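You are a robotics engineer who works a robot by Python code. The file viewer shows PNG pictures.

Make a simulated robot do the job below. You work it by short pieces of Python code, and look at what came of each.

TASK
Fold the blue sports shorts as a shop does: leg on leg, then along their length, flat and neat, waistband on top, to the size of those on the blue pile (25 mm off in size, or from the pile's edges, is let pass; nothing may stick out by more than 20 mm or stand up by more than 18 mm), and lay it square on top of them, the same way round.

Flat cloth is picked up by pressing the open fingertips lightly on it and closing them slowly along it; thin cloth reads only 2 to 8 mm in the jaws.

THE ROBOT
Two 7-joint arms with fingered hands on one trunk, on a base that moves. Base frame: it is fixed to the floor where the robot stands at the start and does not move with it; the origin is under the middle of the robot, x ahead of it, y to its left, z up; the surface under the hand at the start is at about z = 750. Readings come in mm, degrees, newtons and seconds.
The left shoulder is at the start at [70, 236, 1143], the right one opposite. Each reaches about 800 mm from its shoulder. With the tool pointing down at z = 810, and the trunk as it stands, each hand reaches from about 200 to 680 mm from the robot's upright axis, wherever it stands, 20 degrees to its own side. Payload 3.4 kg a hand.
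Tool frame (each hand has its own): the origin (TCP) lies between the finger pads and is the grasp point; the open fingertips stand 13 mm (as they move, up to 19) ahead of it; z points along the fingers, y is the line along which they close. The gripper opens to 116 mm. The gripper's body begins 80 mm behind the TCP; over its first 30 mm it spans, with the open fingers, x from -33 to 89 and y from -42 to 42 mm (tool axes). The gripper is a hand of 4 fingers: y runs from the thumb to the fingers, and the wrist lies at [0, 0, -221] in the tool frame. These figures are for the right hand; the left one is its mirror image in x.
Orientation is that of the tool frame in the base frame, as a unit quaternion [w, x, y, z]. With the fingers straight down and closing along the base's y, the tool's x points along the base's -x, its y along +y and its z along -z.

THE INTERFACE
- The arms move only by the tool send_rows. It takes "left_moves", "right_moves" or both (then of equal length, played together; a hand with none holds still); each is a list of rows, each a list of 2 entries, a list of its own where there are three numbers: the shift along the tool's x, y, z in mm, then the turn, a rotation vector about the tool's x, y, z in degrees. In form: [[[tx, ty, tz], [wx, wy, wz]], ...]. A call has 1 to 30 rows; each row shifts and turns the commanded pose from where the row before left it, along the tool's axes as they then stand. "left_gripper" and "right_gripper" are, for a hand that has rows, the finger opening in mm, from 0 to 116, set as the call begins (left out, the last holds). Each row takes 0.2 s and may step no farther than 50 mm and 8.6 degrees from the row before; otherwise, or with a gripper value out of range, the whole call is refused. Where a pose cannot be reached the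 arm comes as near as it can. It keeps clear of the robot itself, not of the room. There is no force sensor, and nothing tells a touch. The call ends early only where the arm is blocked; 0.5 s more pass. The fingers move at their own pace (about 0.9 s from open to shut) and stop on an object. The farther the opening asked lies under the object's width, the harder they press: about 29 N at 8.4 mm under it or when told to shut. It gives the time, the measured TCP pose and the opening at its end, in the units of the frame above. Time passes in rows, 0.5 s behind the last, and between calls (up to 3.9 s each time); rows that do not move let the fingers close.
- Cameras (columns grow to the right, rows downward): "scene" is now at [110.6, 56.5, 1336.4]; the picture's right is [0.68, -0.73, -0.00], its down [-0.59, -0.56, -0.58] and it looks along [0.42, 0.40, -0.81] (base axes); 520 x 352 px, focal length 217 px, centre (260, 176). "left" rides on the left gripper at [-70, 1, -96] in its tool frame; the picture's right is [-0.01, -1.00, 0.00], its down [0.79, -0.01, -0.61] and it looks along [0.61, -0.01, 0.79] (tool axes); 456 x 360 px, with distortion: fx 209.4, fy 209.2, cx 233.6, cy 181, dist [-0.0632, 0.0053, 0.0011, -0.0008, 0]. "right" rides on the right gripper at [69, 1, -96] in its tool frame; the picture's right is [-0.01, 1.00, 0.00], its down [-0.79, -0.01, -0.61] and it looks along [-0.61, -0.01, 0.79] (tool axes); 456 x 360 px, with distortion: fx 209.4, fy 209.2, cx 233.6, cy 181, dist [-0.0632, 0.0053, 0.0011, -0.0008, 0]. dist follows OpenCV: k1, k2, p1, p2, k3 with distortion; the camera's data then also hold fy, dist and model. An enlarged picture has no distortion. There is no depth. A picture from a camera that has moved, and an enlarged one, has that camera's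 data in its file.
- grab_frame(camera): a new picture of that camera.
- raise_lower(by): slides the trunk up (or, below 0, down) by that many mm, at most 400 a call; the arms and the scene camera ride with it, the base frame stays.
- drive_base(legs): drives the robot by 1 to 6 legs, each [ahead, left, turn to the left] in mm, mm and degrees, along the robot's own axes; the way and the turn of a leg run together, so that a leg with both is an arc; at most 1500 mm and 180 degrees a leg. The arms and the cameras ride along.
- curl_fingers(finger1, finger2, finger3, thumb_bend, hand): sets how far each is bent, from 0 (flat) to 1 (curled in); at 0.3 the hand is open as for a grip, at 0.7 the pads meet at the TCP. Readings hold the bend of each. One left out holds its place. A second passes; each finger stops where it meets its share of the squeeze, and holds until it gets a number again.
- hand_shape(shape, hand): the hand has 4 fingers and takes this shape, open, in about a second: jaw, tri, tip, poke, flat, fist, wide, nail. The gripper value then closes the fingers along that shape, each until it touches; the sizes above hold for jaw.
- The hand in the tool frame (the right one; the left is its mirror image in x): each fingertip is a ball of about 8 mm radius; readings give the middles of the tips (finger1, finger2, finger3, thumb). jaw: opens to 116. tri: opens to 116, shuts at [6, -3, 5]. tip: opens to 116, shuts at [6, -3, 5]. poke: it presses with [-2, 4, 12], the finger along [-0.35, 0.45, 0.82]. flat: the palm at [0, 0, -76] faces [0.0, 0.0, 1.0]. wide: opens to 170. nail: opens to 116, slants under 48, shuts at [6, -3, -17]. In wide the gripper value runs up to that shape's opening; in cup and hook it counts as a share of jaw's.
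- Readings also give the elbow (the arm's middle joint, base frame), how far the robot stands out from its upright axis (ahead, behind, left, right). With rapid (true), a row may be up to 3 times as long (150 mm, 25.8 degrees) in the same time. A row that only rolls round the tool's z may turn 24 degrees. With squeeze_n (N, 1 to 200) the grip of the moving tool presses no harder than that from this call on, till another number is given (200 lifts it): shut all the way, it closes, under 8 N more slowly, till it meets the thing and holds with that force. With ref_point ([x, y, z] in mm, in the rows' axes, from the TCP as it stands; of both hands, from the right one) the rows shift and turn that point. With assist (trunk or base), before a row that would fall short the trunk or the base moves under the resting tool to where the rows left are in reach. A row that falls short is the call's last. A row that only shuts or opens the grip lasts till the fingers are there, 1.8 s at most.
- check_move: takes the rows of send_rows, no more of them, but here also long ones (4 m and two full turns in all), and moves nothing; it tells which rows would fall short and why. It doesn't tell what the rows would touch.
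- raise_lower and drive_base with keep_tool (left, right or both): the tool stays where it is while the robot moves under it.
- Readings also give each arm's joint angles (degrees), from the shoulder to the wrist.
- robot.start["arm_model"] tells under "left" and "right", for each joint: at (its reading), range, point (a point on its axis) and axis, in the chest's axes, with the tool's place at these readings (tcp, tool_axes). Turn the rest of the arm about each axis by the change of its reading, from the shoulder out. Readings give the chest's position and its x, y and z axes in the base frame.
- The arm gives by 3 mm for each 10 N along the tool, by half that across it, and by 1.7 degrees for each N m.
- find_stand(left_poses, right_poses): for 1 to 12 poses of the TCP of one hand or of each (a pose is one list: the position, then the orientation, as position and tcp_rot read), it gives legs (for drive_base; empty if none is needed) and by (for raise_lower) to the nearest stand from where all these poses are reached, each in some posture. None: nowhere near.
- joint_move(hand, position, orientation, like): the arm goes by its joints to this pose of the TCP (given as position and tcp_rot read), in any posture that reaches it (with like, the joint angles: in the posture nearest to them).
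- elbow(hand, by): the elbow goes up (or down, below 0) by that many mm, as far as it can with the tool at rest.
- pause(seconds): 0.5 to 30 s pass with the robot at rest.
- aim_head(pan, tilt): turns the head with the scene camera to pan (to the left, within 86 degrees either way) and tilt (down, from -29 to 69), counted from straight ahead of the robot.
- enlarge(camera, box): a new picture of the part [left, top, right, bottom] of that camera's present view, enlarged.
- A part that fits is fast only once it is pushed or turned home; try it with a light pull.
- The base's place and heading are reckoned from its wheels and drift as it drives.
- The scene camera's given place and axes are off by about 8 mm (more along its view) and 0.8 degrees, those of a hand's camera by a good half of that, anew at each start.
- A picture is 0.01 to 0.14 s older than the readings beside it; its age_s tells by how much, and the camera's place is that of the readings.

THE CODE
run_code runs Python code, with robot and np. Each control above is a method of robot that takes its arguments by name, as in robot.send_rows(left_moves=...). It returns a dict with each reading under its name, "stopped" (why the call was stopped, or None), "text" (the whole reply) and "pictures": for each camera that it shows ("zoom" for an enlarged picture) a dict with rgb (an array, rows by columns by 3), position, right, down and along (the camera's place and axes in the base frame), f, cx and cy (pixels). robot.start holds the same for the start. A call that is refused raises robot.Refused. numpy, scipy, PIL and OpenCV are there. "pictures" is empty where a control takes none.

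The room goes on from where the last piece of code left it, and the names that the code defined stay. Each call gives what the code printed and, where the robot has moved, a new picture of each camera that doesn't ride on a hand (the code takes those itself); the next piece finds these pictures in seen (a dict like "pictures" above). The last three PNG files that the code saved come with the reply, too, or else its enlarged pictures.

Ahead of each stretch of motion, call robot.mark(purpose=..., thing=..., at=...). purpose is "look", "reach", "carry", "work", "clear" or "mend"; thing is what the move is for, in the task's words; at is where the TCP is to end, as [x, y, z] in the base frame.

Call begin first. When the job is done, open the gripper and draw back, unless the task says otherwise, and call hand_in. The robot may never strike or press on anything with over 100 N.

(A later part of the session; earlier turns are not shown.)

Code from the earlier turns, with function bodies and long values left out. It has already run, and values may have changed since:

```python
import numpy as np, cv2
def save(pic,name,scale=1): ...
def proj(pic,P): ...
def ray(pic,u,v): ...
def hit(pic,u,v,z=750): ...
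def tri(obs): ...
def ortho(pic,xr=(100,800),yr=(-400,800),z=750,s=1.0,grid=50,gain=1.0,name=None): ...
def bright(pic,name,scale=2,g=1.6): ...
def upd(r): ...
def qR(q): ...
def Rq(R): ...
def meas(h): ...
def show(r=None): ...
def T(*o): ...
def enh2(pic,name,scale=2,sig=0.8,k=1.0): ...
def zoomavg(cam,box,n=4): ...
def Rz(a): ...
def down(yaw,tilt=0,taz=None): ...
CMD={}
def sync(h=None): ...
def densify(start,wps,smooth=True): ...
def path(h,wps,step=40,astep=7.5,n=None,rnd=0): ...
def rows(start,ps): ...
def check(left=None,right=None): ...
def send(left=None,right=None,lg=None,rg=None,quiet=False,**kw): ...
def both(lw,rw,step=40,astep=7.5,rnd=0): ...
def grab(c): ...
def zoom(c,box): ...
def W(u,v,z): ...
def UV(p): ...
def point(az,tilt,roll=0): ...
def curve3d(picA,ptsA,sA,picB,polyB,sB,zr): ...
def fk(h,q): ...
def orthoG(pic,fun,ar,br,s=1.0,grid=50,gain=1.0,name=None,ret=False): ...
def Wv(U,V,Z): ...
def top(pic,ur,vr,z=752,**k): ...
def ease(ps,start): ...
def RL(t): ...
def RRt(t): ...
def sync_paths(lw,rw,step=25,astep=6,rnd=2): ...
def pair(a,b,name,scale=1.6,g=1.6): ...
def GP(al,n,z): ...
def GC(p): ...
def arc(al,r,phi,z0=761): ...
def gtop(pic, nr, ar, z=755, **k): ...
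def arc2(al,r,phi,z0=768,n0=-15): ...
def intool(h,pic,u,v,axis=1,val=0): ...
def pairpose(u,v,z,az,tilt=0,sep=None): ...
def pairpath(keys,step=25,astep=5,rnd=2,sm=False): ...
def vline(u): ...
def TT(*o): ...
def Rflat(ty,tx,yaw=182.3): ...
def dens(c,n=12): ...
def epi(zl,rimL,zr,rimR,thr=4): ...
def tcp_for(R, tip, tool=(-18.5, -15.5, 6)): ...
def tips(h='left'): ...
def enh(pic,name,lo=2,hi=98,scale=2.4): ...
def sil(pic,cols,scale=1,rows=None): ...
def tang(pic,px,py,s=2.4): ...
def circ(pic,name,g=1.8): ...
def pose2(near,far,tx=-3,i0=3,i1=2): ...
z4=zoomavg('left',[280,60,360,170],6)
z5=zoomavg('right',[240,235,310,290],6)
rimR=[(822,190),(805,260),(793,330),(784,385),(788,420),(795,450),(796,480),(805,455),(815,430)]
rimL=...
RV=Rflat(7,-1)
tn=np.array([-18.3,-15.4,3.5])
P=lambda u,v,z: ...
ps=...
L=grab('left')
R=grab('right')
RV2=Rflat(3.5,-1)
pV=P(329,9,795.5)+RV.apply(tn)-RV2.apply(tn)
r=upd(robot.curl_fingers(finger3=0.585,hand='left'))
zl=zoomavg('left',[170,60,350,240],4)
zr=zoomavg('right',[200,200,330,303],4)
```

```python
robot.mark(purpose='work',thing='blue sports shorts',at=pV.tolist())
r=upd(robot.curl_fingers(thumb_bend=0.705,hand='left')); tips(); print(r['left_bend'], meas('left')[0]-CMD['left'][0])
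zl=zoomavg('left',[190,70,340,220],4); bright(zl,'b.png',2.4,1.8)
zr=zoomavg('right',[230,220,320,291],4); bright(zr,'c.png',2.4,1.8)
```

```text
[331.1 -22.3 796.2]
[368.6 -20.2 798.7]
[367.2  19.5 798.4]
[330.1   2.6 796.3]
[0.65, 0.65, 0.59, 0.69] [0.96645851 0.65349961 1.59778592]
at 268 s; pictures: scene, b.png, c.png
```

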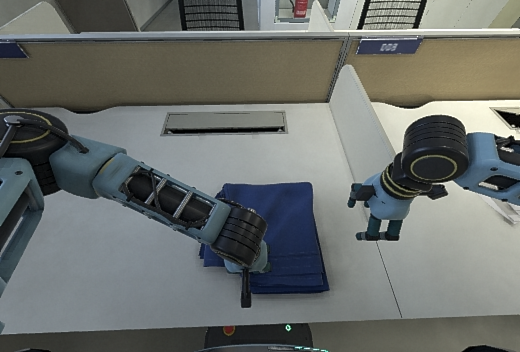

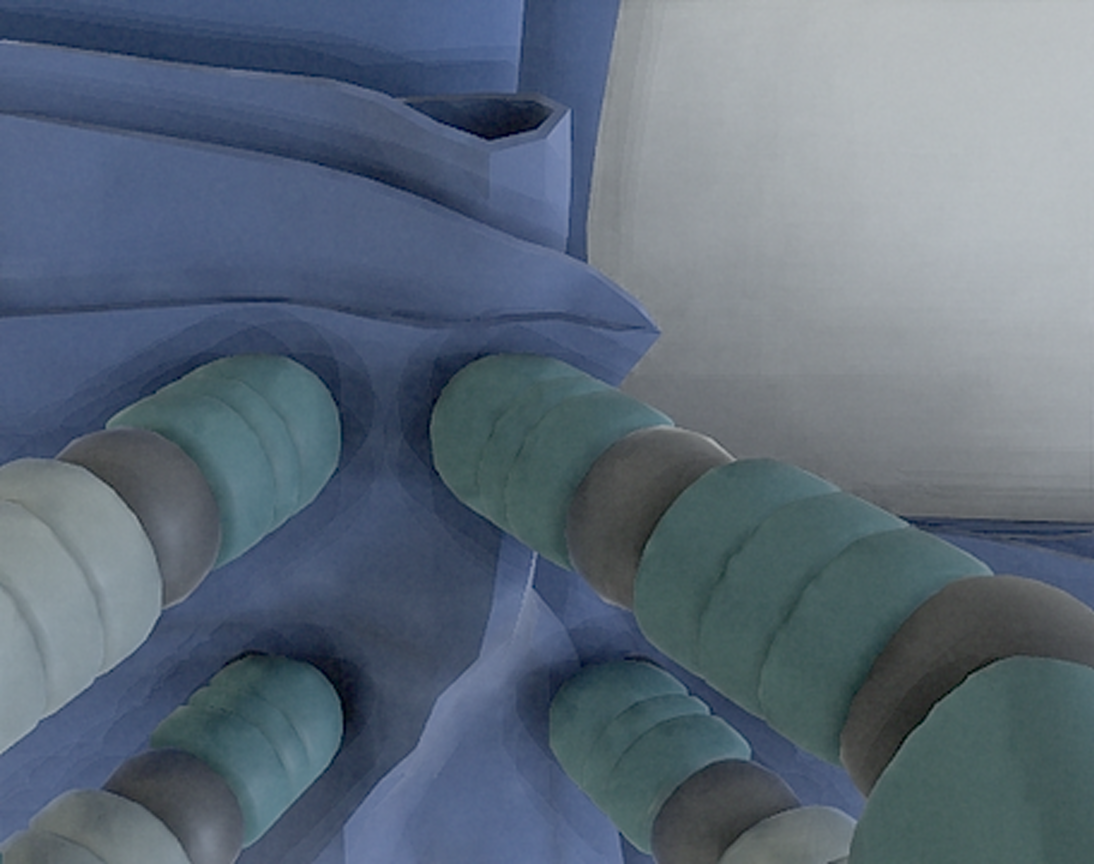

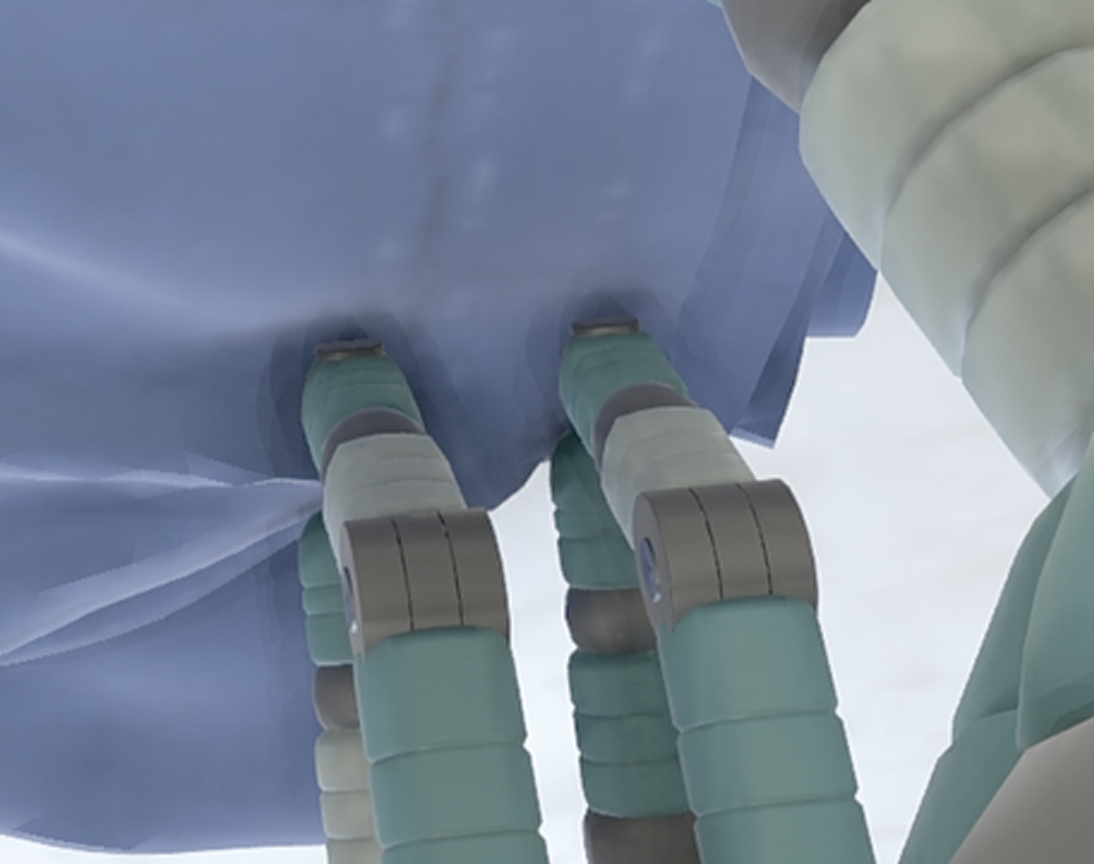

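```python
robot.mark(purpose='work',thing='blue sports shorts',at=pV.tolist())
r=upd(robot.curl_fingers(thumb_bend=0.59,hand='left')); tips()
tp=np.array(r['left_fingertips']); pin=pV+RV2.apply(tp[0]); print('pin cmd',UV(pin))
RW=Rflat(8,-9); pW=pin+[0,0,0.7]-RW.apply(tp[0])
for t in tp: print('  ',UV(pW+RW.apply(t)))
r=send(left=path('left',[(pW,RW)],step=4,astep=3.5)); tips()
zl=zoomavg('left',[190,70,340,220],4); bright(zl,'b.png',2.4,1.8)
zr=zoomavg('right',[230,220,320,291],4); bright(zr,'c.png',2.4,1.8)
```

```text
[331.3 -21.3 797. ]
[368.3 -19.9 798.7]
[367.3  19.2 798.3]
[329.2  17.6 796.7]
pin cmd [330.1 -21.5 795.4]
   [330.1 -21.5 796.1]
   [367.  -20.2 800.5]
   [366.8  18.5 794.9]
   [328.8  17.1 790.6]
left at [344.9  44.6 801.6] err [0.1 1.4 1.4] ang 0.5 gap 23.9 tipz [5.0, 5.0, 4.3, 3.8] q [85.4, 26.1, -116.0, 134.9, 55.1, -68.8, 28.6]
[329.7 -21.4 796.8]
[367.4 -19.9 801.7]
[367.   21.2 795.9]
[329.3  17.2 791.9]
at 270 s; pictures: scene, b.png, c.png
```

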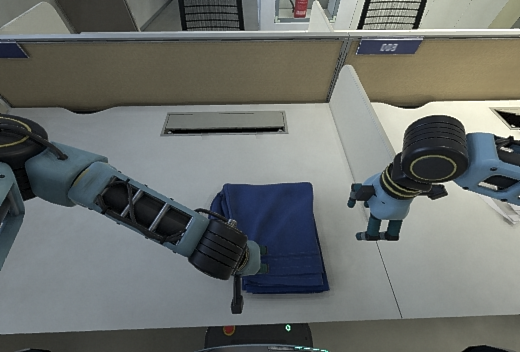

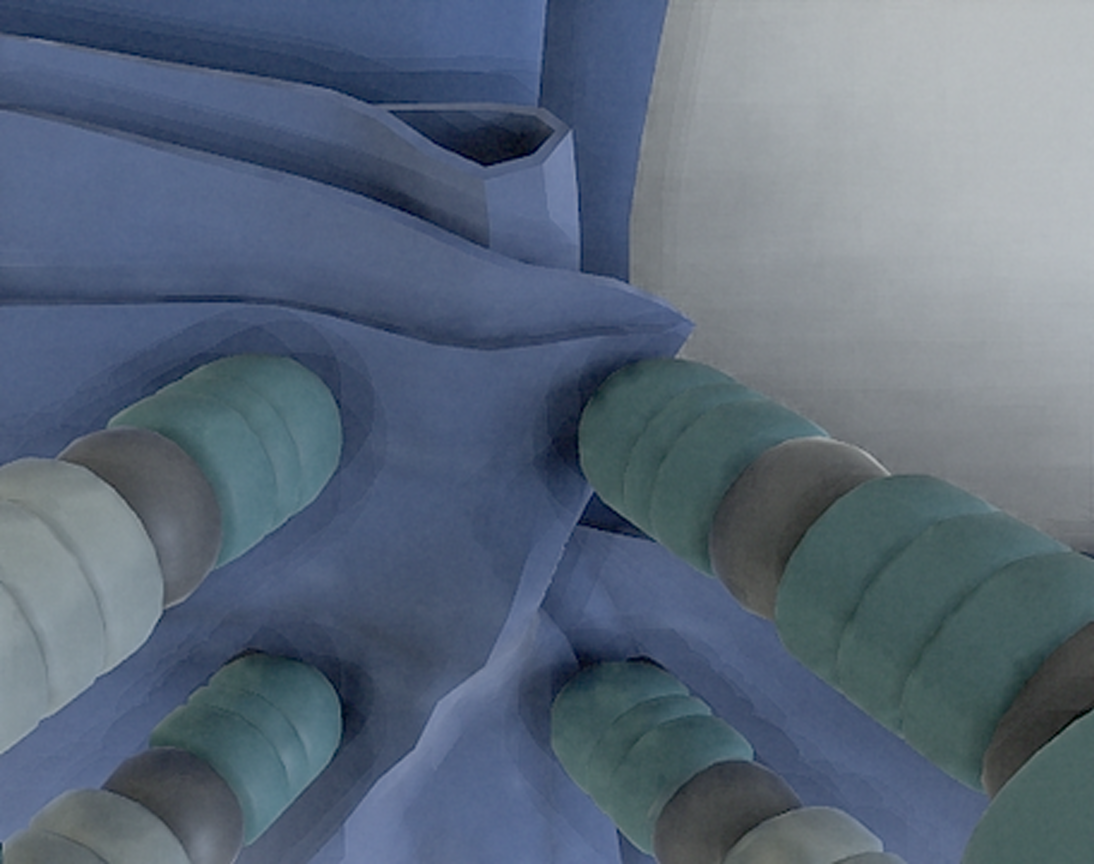

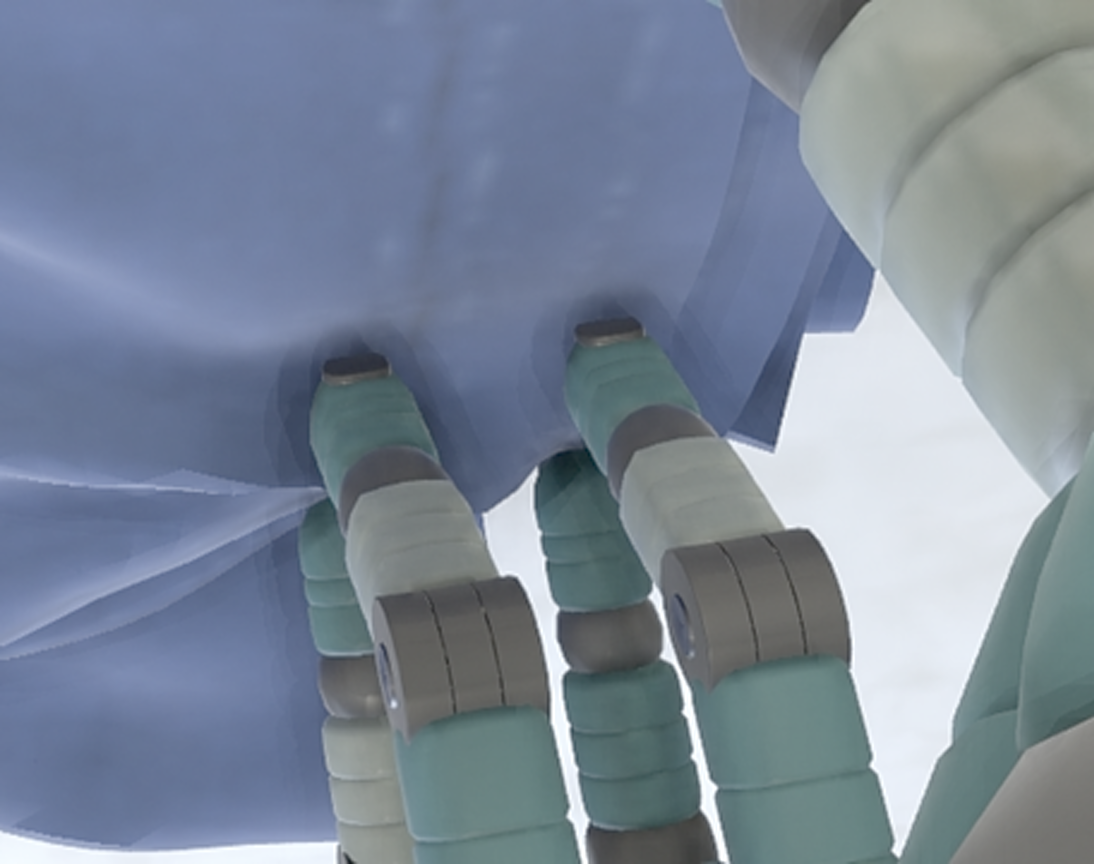

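```python
RX=Rflat(10,-12); pX=pin+[0,0,0.7]-RX.apply(tp[0])
robot.mark(purpose='work',thing='blue sports shorts',at=pX.tolist())
r=upd(robot.curl_fingers(thumb_bend=0.56,hand='left')); tips()
zl=zoomavg('left',[190,70,340,220],2); bright(zl,'a.png',2.4,1.8)
r=send(left=[(pX,RX)]); tips()
zl=zoomavg('left',[190,70,340,220],4); bright(zl,'b.png',2.4,1.8)
zr=zoomavg('right',[230,220,320,291],4); bright(zr,'c.png',2.4,1.8)
```

```text
[330.3 -20.7 797.4]
[368.6 -18.6 802.7]
[367.8  21.6 796.9]
[328.4  29.9 789.5]
left at [344.9  45.7 803.9] err [0.1 2.4 3.9] ang 1.2 gap 35.3 tipz [5.0, 4.6, 4.3, 5.0] q [85.4, 28.0, -116.9, 137.0, 51.3, -67.9, 29.2]
[329.8 -20.2 799.2]
[367.9 -18.1 805.5]
[367.6  21.8 797.9]
[328.4  30.1 789.1]
at 272 s; pictures: scene, a.png, b.png, c.png
```

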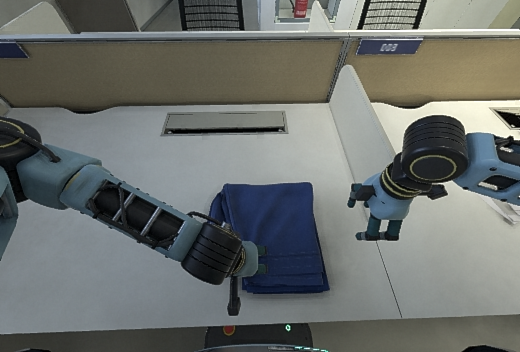

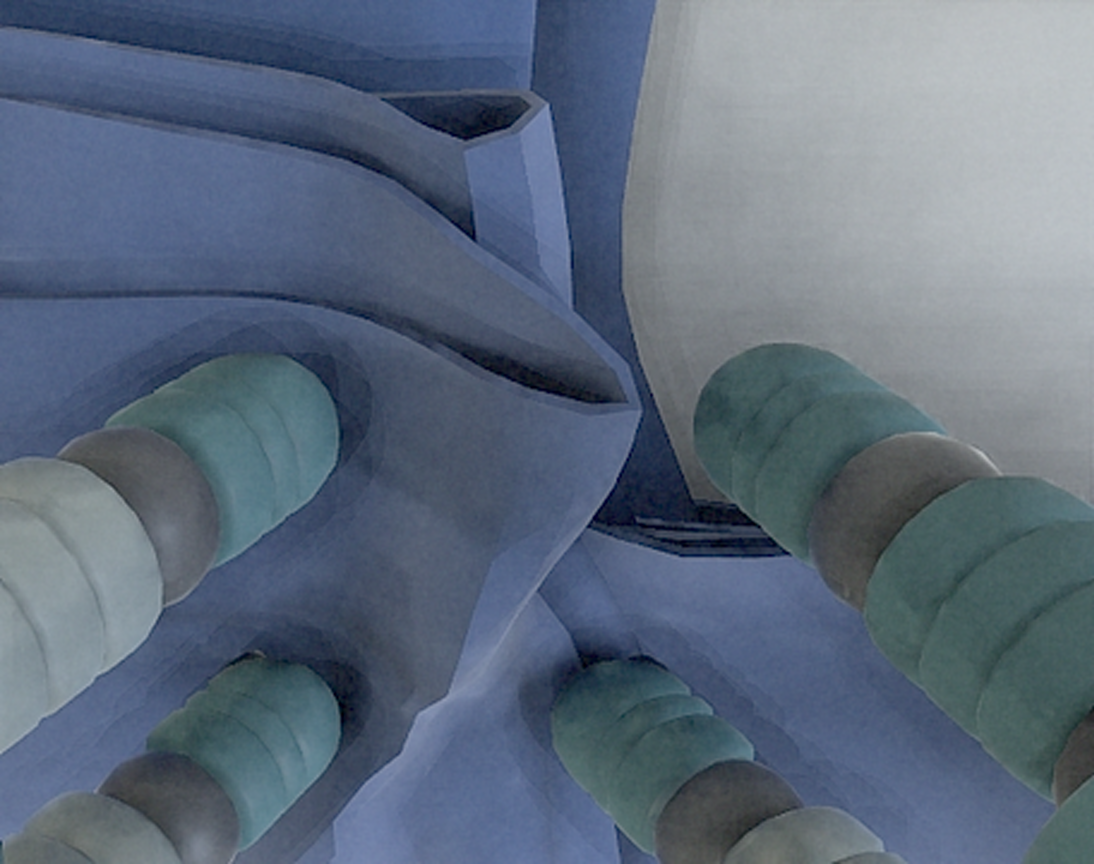

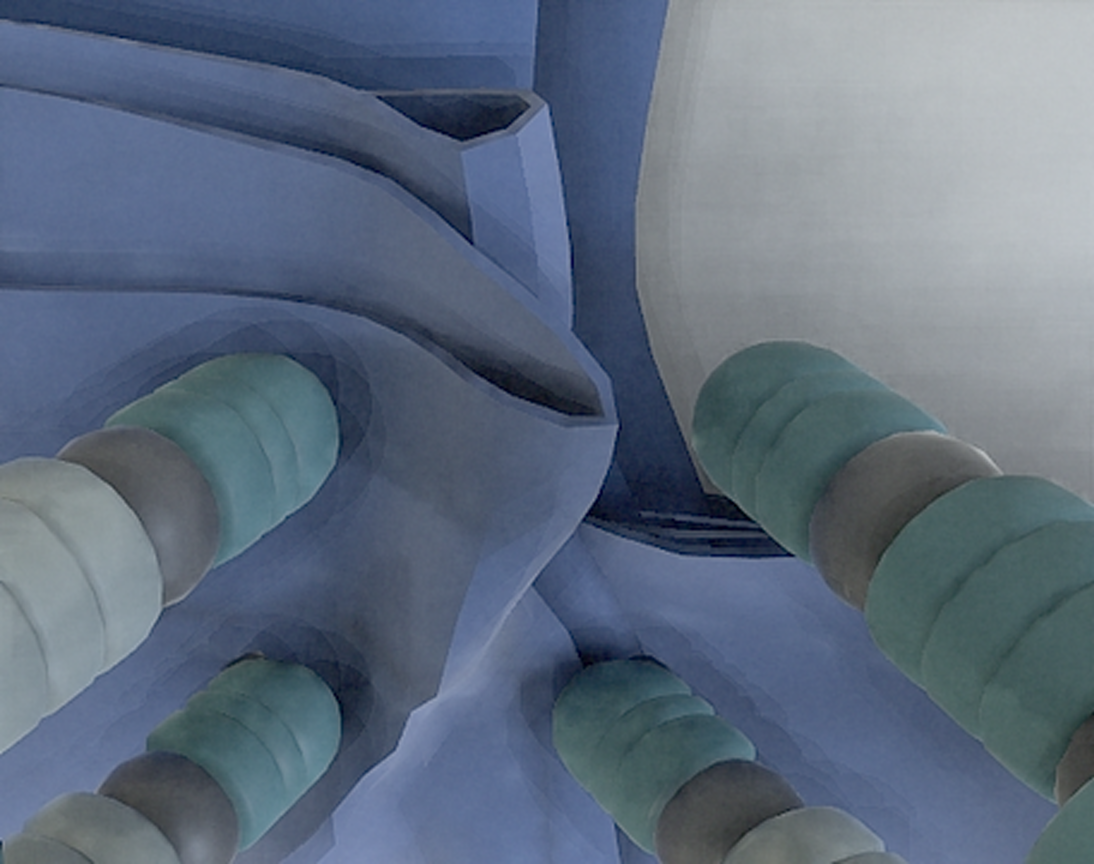

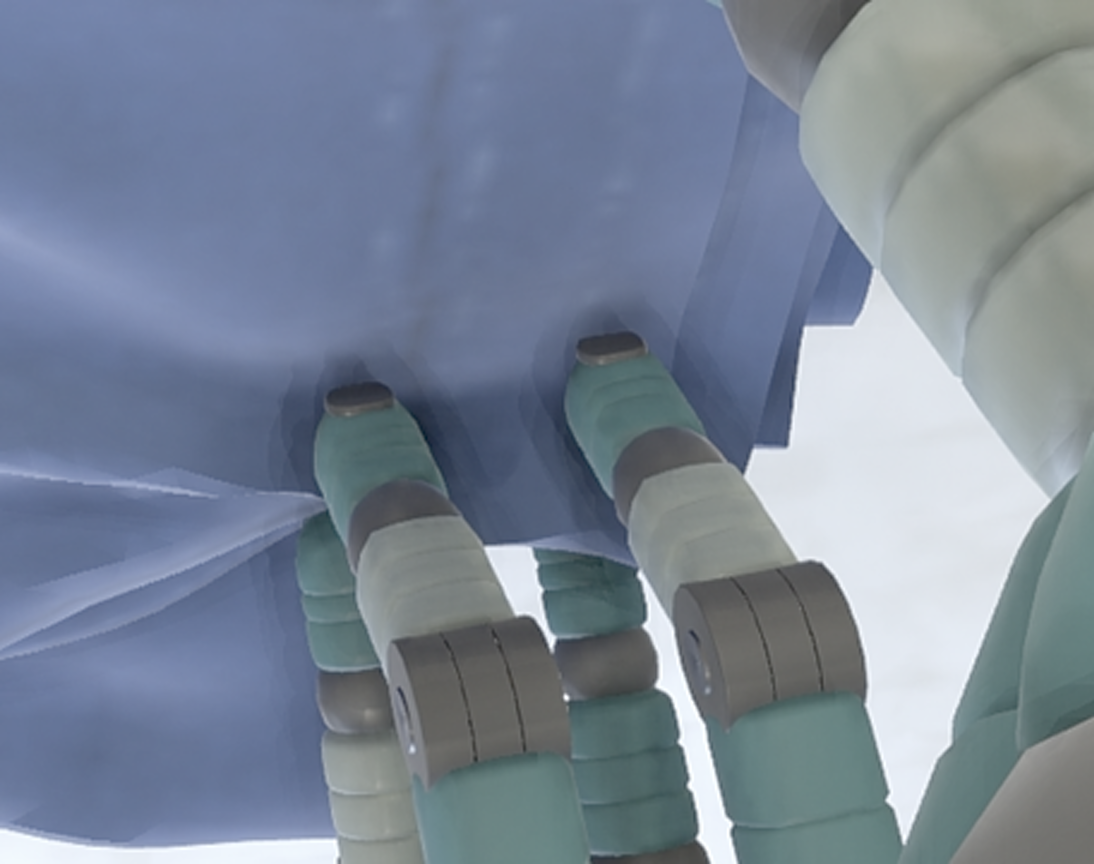

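```python
pU=W(345,-8,850); RU=Rflat(7,-4)
robot.mark(purpose='clear',thing='blue sports shorts',at=pU.tolist())
ps=[(pX+np.array([0,0,d]),RX) for d in (7,18,30)]
CM=CMD['left']; CMD['left']=ps[-1]; ps+=path('left',[(pU,RU)],step=14,astep=4); CMD['left']=CM
r=send(left=ps)
zl=zoomavg('left',[170,50,350,230],4); bright(zl,'b.png',2.4,1.8)
zr=zoomavg('right',[200,200,330,303],4); bright(zr,'c.png',2.4,1.8)
L=grab('left');R=grab('right');pair(L,R,'a.png')
```

```text
left at [343.8  41.  849.7] err [ 1.   0.9 -0.3] ang 0.2 gap 33.8 tipz [5.0, 4.6, 4.3, 5.5] q [90.7, 22.8, -108.0, 135.9, 69.2, -76.4, 28.2]
at 274 s; pictures: scene, b.png, c.png, a.png
```

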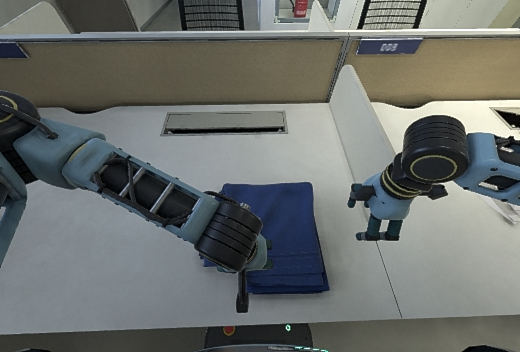

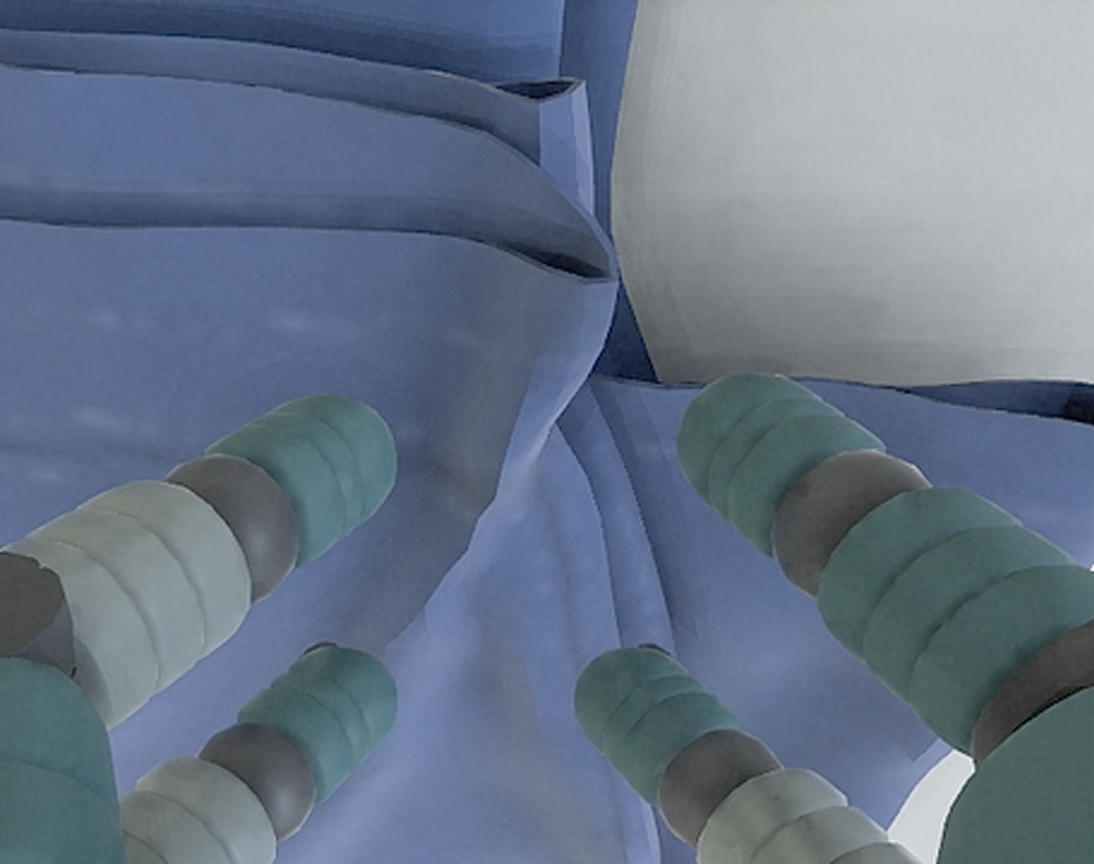

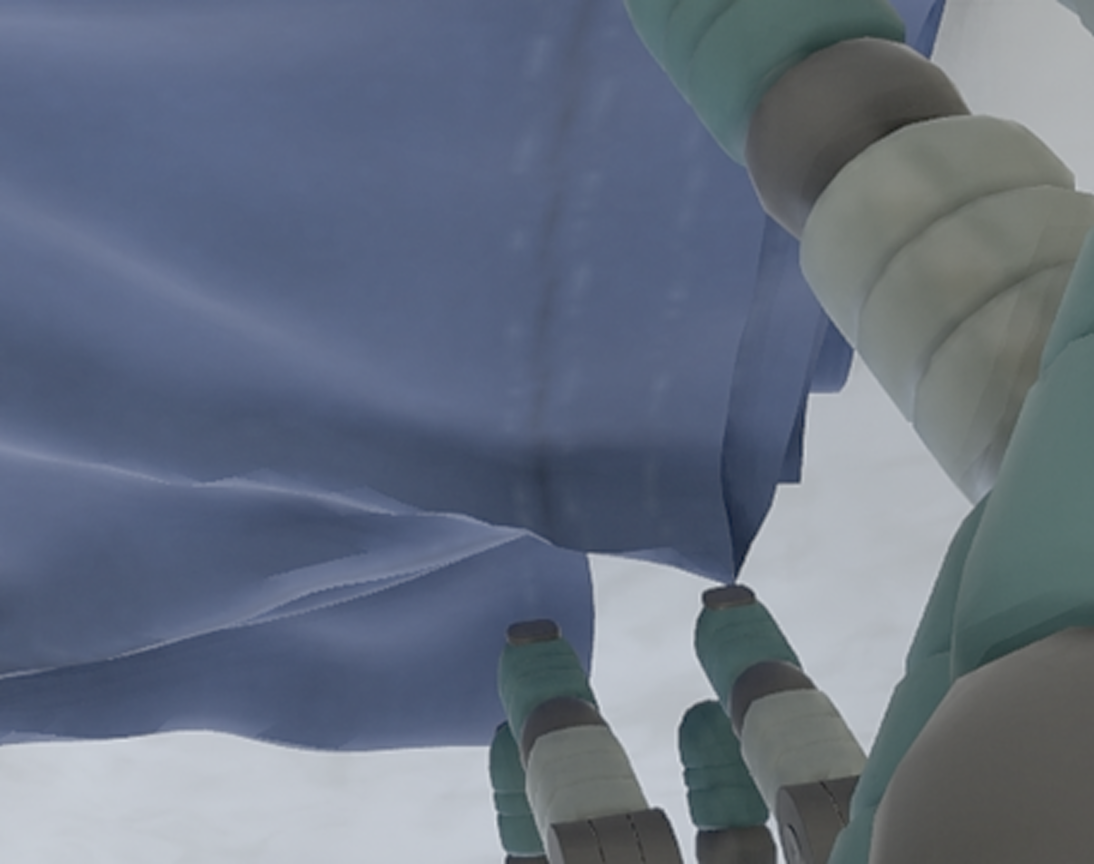

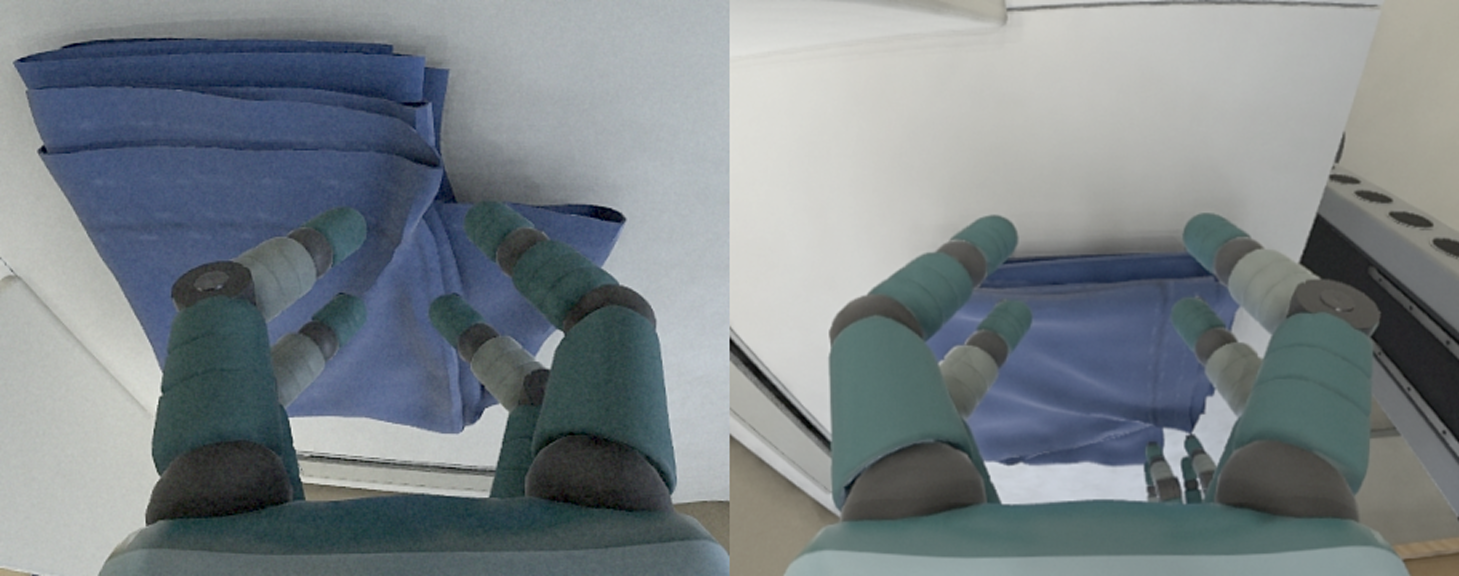

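```python
print('tip',TT((zl,615,281,2.4),(zr,734,585,2.4)))
rimR=[(765,225),(750,300),(733,380),(722,460),(722,500),(728,545),(734,585),(750,545),(777,487),(795,430),(810,370)]
rimL=[(200,228),(400,232),(460,240),(500,250),(550,270),(590,281),(615,281),(610,250),(585,215),(540,168),(490,132),(420,115),(300,96)]
epi(zl,rimL,zr,rimR)
print('crest/edge')
epi(zl,[(615,281),(608,335),(590,378),(555,425),(530,465),(495,500),(468,550),(430,610),(400,680)],zr,[(734,585),(700,574),(640,560),(585,552),(560,548),(525,530),(470,518),(400,512),(330,495),(260,483),(190,484),(100,465)])
```

```text
tip (array([320. ,  15.2, 812.9]), array([1.3, 1.3]))
(200, 228) [([746.0, 320.0], [324.1, -45.7, 792.5], 0.1), ([799.0, 415.0], [316.9, -40.5, 810.5], 0.0)]
(400, 232) [([728.0, 413.0], [322.6, -15.3, 792.9], 0.2), ([777.0, 487.0], [316.1, -14.0, 809.2], 0.1)]
(460, 240) [([725.0, 440.0], [322.5, -6.4, 793.7], 0.2), ([768.0, 506.0], [316.6, -6.1, 808.7], 0.0)]
(500, 250) [([722.0, 470.0], [322.5, -0.3, 796.7], 0.1), ([761.0, 521.0], [317.3, -0.8, 808.9], 0.2)]
(550, 270) [([724.0, 515.0], [322.3, 6.8, 802.8], 0.1), ([749.0, 548.0], [319.0, 6.1, 810.8], 0.1)]
(590, 281) [([728.0, 548.0], [321.5, 12.0, 807.3], 0.1), ([742.0, 565.0], [319.7, 11.5, 811.4], 0.0)]
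(615, 281) [([730.0, 558.0], [320.9, 15.3, 807.8], 0.1), ([739.0, 572.0], [319.6, 14.8, 811.0], 0.0)]
(610, 250) [([725.0, 522.0], [320.2, 15.0, 799.6], 0.1), ([747.0, 552.0], [317.2, 14.0, 807.0], 0.0)]
(585, 215) [([722.0, 470.0], [319.3, 11.8, 789.1], 0.1), ([759.0, 526.0], [314.4, 10.4, 803.1], 0.1)]
(540, 168) [([728.0, 413.0], [316.6, 5.0, 779.3], 0.2), ([777.0, 487.0], [310.4, 3.9, 798.1], 0.1)]
(490, 132) [([737.0, 360.0], [314.3, -3.1, 771.2], 0.1), ([790.0, 444.0], [307.8, -3.4, 792.7], 0.1)]
(420, 115) [([747.0, 313.0], [313.3, -14.7, 767.5], 0.2), ([800.0, 410.0], [306.9, -13.2, 790.9], 0.0)]
(300, 96) [([761.0, 244.0], [312.7, -34.7, 764.4], 0.1), ([810.0, 370.0], [306.7, -29.2, 791.8], 1.4)]
crest/edge
(615, 281) [([734.0, 585.0], [320.1, 15.2, 812.9], 1.3)]
(608, 335) [([706.0, 576.0], [326.9, 15.1, 811.8], 0.0)]
(590, 378) [([670.0, 567.0], [334.3, 14.0, 810.4], 0.0)]
(555, 425) [([635.0, 559.0], [342.1, 10.1, 810.9], 0.0)]
(530, 465) [([603.0, 555.0], [349.2, 7.3, 811.4], 0.1)]
(495, 500) [([581.0, 551.0], [354.7, 2.4, 813.4], 0.0)]
(468, 550) [([516.0, 528.0], [368.0, -0.8, 810.1], 0.1)]
(430, 610) [([452.0, 516.0], [381.5, -6.5, 811.0], 0.0)]
(400, 680) [([359.0, 502.0], [400.6, -11.3, 810.6], 0.1)]
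at 274 s; pictures: none, as the robot has not moved
```

```python
zC=zoomavg('left',[190,170,330,281],8); enh(zC,'a.png',10,99.8)
zD=zoomavg('right',[130,225,260,328],8); enh(zD,'b.png',10,99.8)
zs=zoomavg('scene',[190,170,340,305],8); enh(zs,'c.png',5,97)
```

```text
at 274 s; pictures: a.png, b.png, c.png
```

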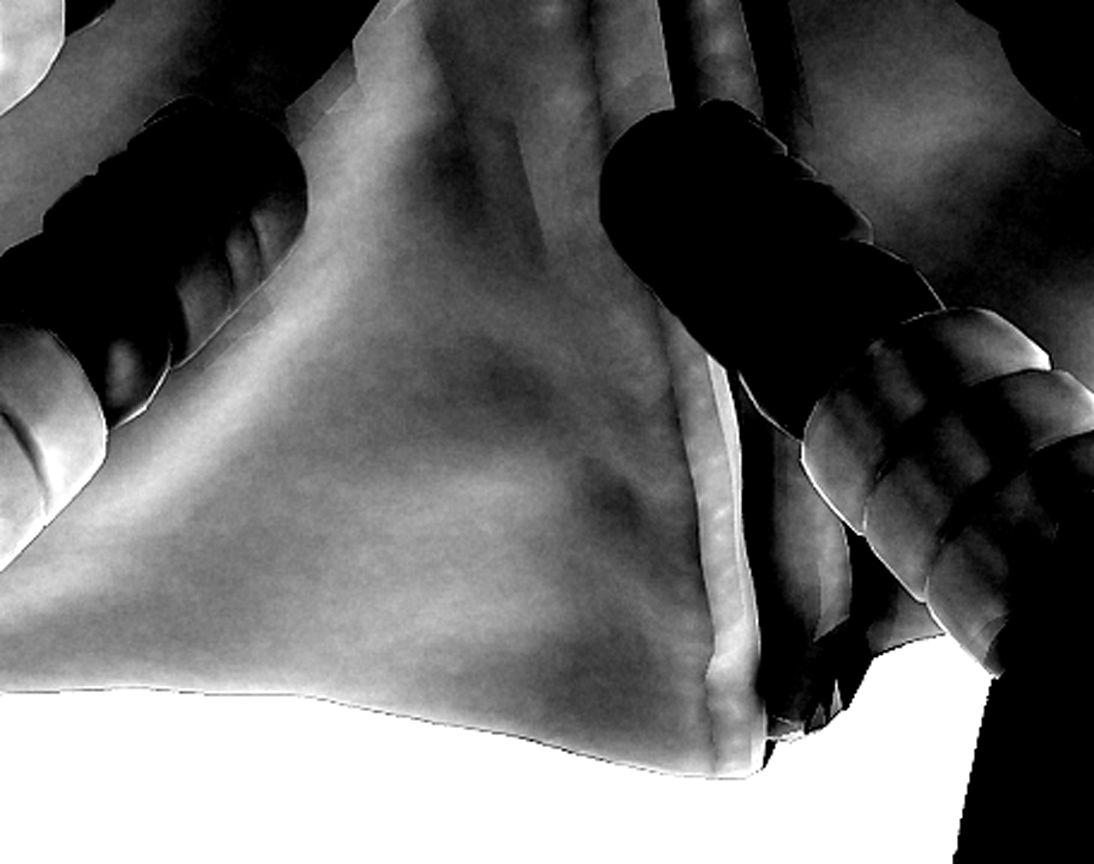

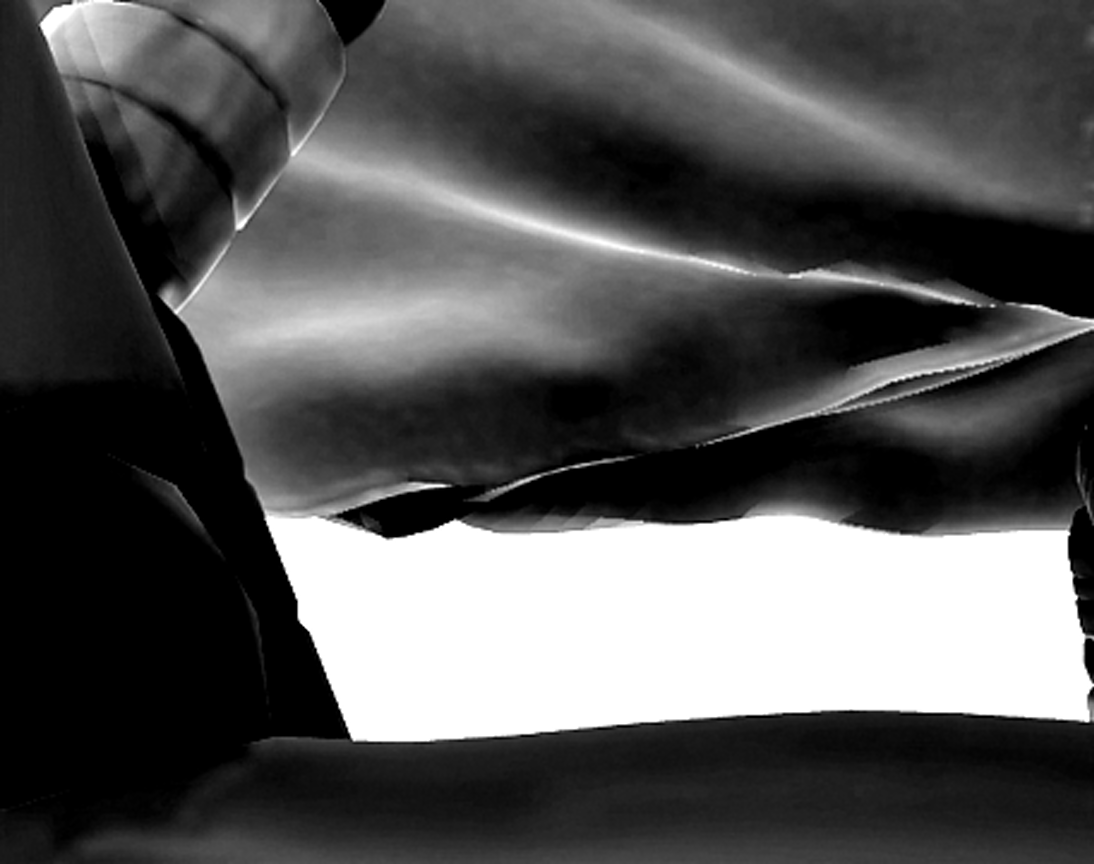

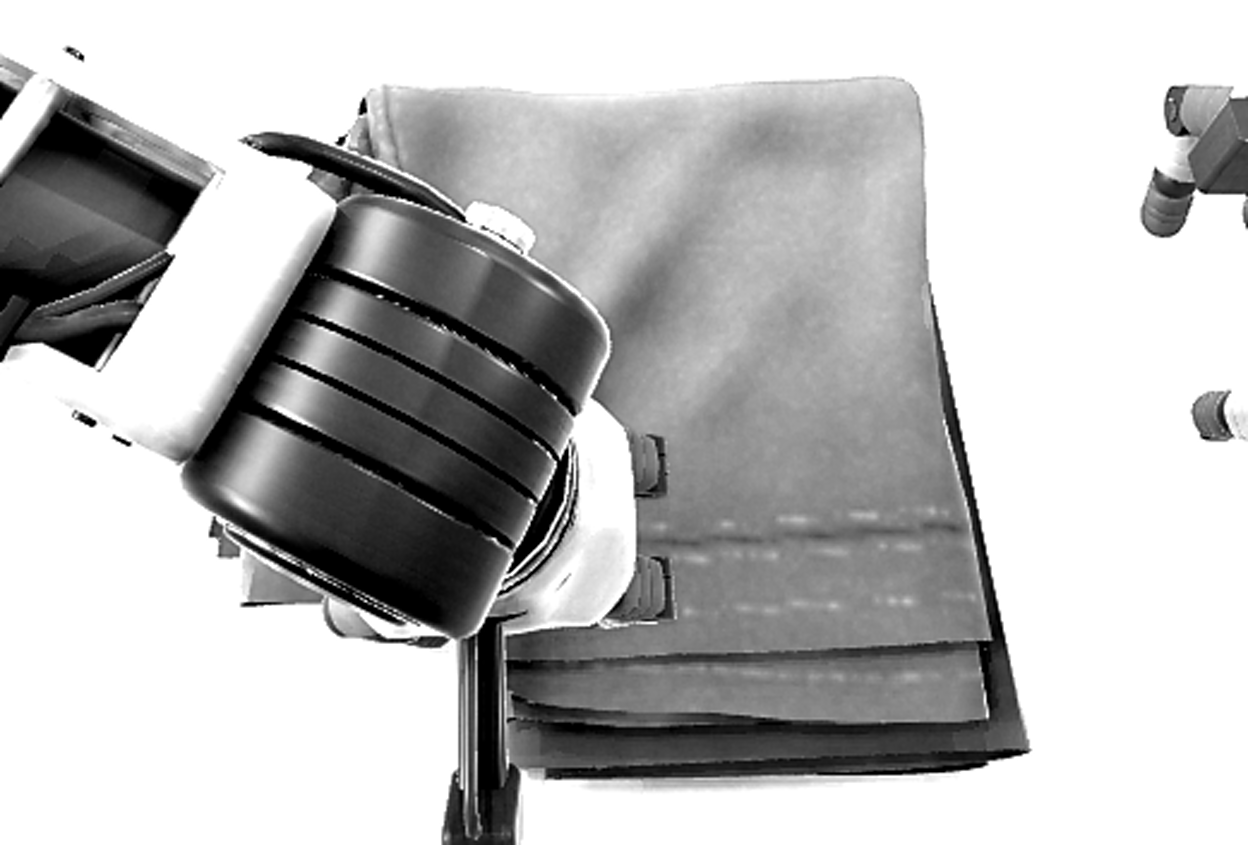

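```python
print('edge')
epi(zC,[(660,10),(675,105),(722,370),(738,440),(745,560),(757,640),(762,700),(763,750)],zD,[(1090,326),(980,360),(890,382),(825,410),(700,446),(570,467),(480,497),(445,486),(410,485),(330,515),(270,517)])
print('seam')
epi(zC,[(672,370),(688,460),(700,560),(712,640),(708,690),(716,770)],zD,[(825,400),(700,438),(570,458),(470,480),(410,478),(320,508),(260,512)])
print('wave')
epi(zC,[(400,30),(345,170),(290,320),(200,430),(100,510),(10,600)],zD,[(1000,305),(900,284),(820,274),(760,274),(620,246),(520,220),(420,186),(310,155)])
print('lower leg roll',TT((zC,845,625,2.4),(zD,388,538,2.4)))
for px,py in [(10,691),(150,687),(300,696),(500,734),(650,772),(730,779)]:
    o,d=tang(zC,px,py); print('L',px,[np.round(o+d*(u-o[0])/d[0],1).tolist() for u in (545,555,560)])
for px,py in [(270,517),(300,517),(330,517)]:
    o,d=tang(zD,px,py); print('R',px,[np.round(o+d*(v-o[1])/d[1],1).tolist() for v in (60,70)])
```

```text
edge
(660, 10) [([1017.0, 349.0], [382.0, 26.6, 800.7], 0.4)]
(675, 105) [([965.0, 364.0], [394.0, 30.2, 802.6], 0.1)]
(722, 370) [([783.0, 422.0], [435.3, 43.8, 808.9], 0.2)]
(738, 440) [([721.0, 440.0], [449.6, 49.0, 810.1], 0.1)]
(745, 560) [([602.0, 462.0], [477.4, 55.8, 811.8], 0.1)]
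(757, 640) [([518.0, 484.0], [497.5, 62.0, 813.8], 0.0)]
(762, 700) [([410.0, 485.0], [524.5, 69.3, 810.3], 0.0)]
(763, 750) [([357.0, 505.0], [536.8, 72.0, 813.5], 0.1)]
seam
(672, 370) [([783.0, 413.0], [434.9, 37.1, 810.1], 0.0)]
(688, 460) [([710.0, 435.0], [451.5, 42.2, 812.5], 0.1)]
(700, 560) [([602.0, 453.0], [476.4, 48.9, 813.1], 0.0)]
(712, 640) [([512.0, 471.0], [497.8, 54.9, 814.2], 0.1)]
(708, 690) [([445.0, 479.0], [513.4, 57.5, 814.8], 0.1)]
(716, 770) [([335.0, 503.0], [539.5, 64.1, 816.6], 0.2)]
wave
(400, 30) [([1000.0, 305.0], [386.1, -1.5, 805.4], 2.2)]
(345, 170) [([917.0, 288.0], [405.4, -7.5, 806.9], 0.1)]
(290, 320) [([775.0, 274.0], [435.0, -13.5, 807.4], 0.1)]
(200, 430) [([655.0, 253.0], [458.6, -25.5, 810.1], 0.1)]
(100, 510) [([562.0, 231.0], [475.1, -40.1, 814.6], 0.1)]
(10, 600) [([374.0, 173.0], [508.6, -57.2, 813.1], 0.1)]
lower leg roll (array([529.6,  89.1, 803.2]), array([10.1, 10.1]))
L 10 [[545.0, -61.3, 811.8], [555.0, -63.3, 807.4], [560.0, -64.3, 805.1]]
L 150 [[545.0, -36.4, 808.7], [555.0, -37.5, 804.1], [560.0, -38.1, 801.8]]
L 300 [[545.0, -9.2, 807.7], [555.0, -9.4, 803.1], [560.0, -9.4, 800.8]]
L 500 [[545.0, 27.1, 811.2], [555.0, 28.2, 806.7], [560.0, 28.8, 804.5]]
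L 650 [[545.0, 53.7, 815.5], [555.0, 55.7, 811.2], [560.0, 56.8, 809.0]]
L 730 [[545.0, 67.8, 815.4], [555.0, 70.3, 811.0], [560.0, 71.6, 808.9]]
R 270 [[552.3, 60.0, 821.9], [555.9, 70.0, 817.2]]
R 300 [[545.4, 60.0, 821.9], [548.8, 70.0, 817.3]]
R 330 [[538.6, 60.0, 822.0], [541.8, 70.0, 817.3]]
at 274 s; pictures: none, as the robot has not moved
```

```python
RY=Rflat(2,-1,yaw=184)
g=44; to=np.array([19,-(g/2+8),4.5])
pY=W(551,55,801)-RY.apply(to)
for t in [(-19,30,4.5),(19,30,4.5),to,(-19,-30,4.5)]: print(UV(pY+RY.apply(t)))
ps=path('left',[(W(440,10,858),RY),(pY+[0,0,42],RY)],step=36,rnd=1)
check(left=ps+[(pY,RY)])
robot.mark(purpose='work',thing='blue sports shorts',at=pY.tolist())
r=send(left=ps,lg=g,rg=116); tips()
L=grab('left');R=grab('right');pair(L,R,'a.png')
zl=zoomavg('left',[20,30,400,330],4); bright(zl,'b.png',2.4,1.8)
zr=zoomavg('right',[60,150,280,324],4); bright(zr,'c.png',2.4,1.8)
```

```text
[517.3  -7.5 800.9]
[555.1  -4.8 802.2]
[551.  55. 801.]
[513.1  52.3 799.7]
every row is in reach
left fingertips at the last pose, as now bent (base frame): [[511.0, 79.0, 800.0], [548.0, 87.0, 802.0], [540.0, 127.0, 801.0], [499.0, 127.0, 799.0]]
left at [525.9  99.5 847. ] err [ 0.4  1.6 -0.5] ang 0.3 gap 43.7 tipz [5.0, 4.7, 3.9, 3.9] q [91.2, 25.2, -105.1, 97.8, 87.6, -73.9, -13.4]
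right at [ 446.4 -193.6  905.1] err [-0.1  1.2  0.1] ang 0.1 gap 115.9 tipz [4.5, 4.9, 4.8, 6.4] q [80.6, 72.9, -85.1, 138.2, 84.9, -89.4, -114.7]
[517.3  -6.4 842. ]
[556.2  -1.6 843.3]
[551.4  56.3 843.1]
[514.8  54.1 842.1]
at 275 s; pictures: scene, a.png, b.png, c.png
```

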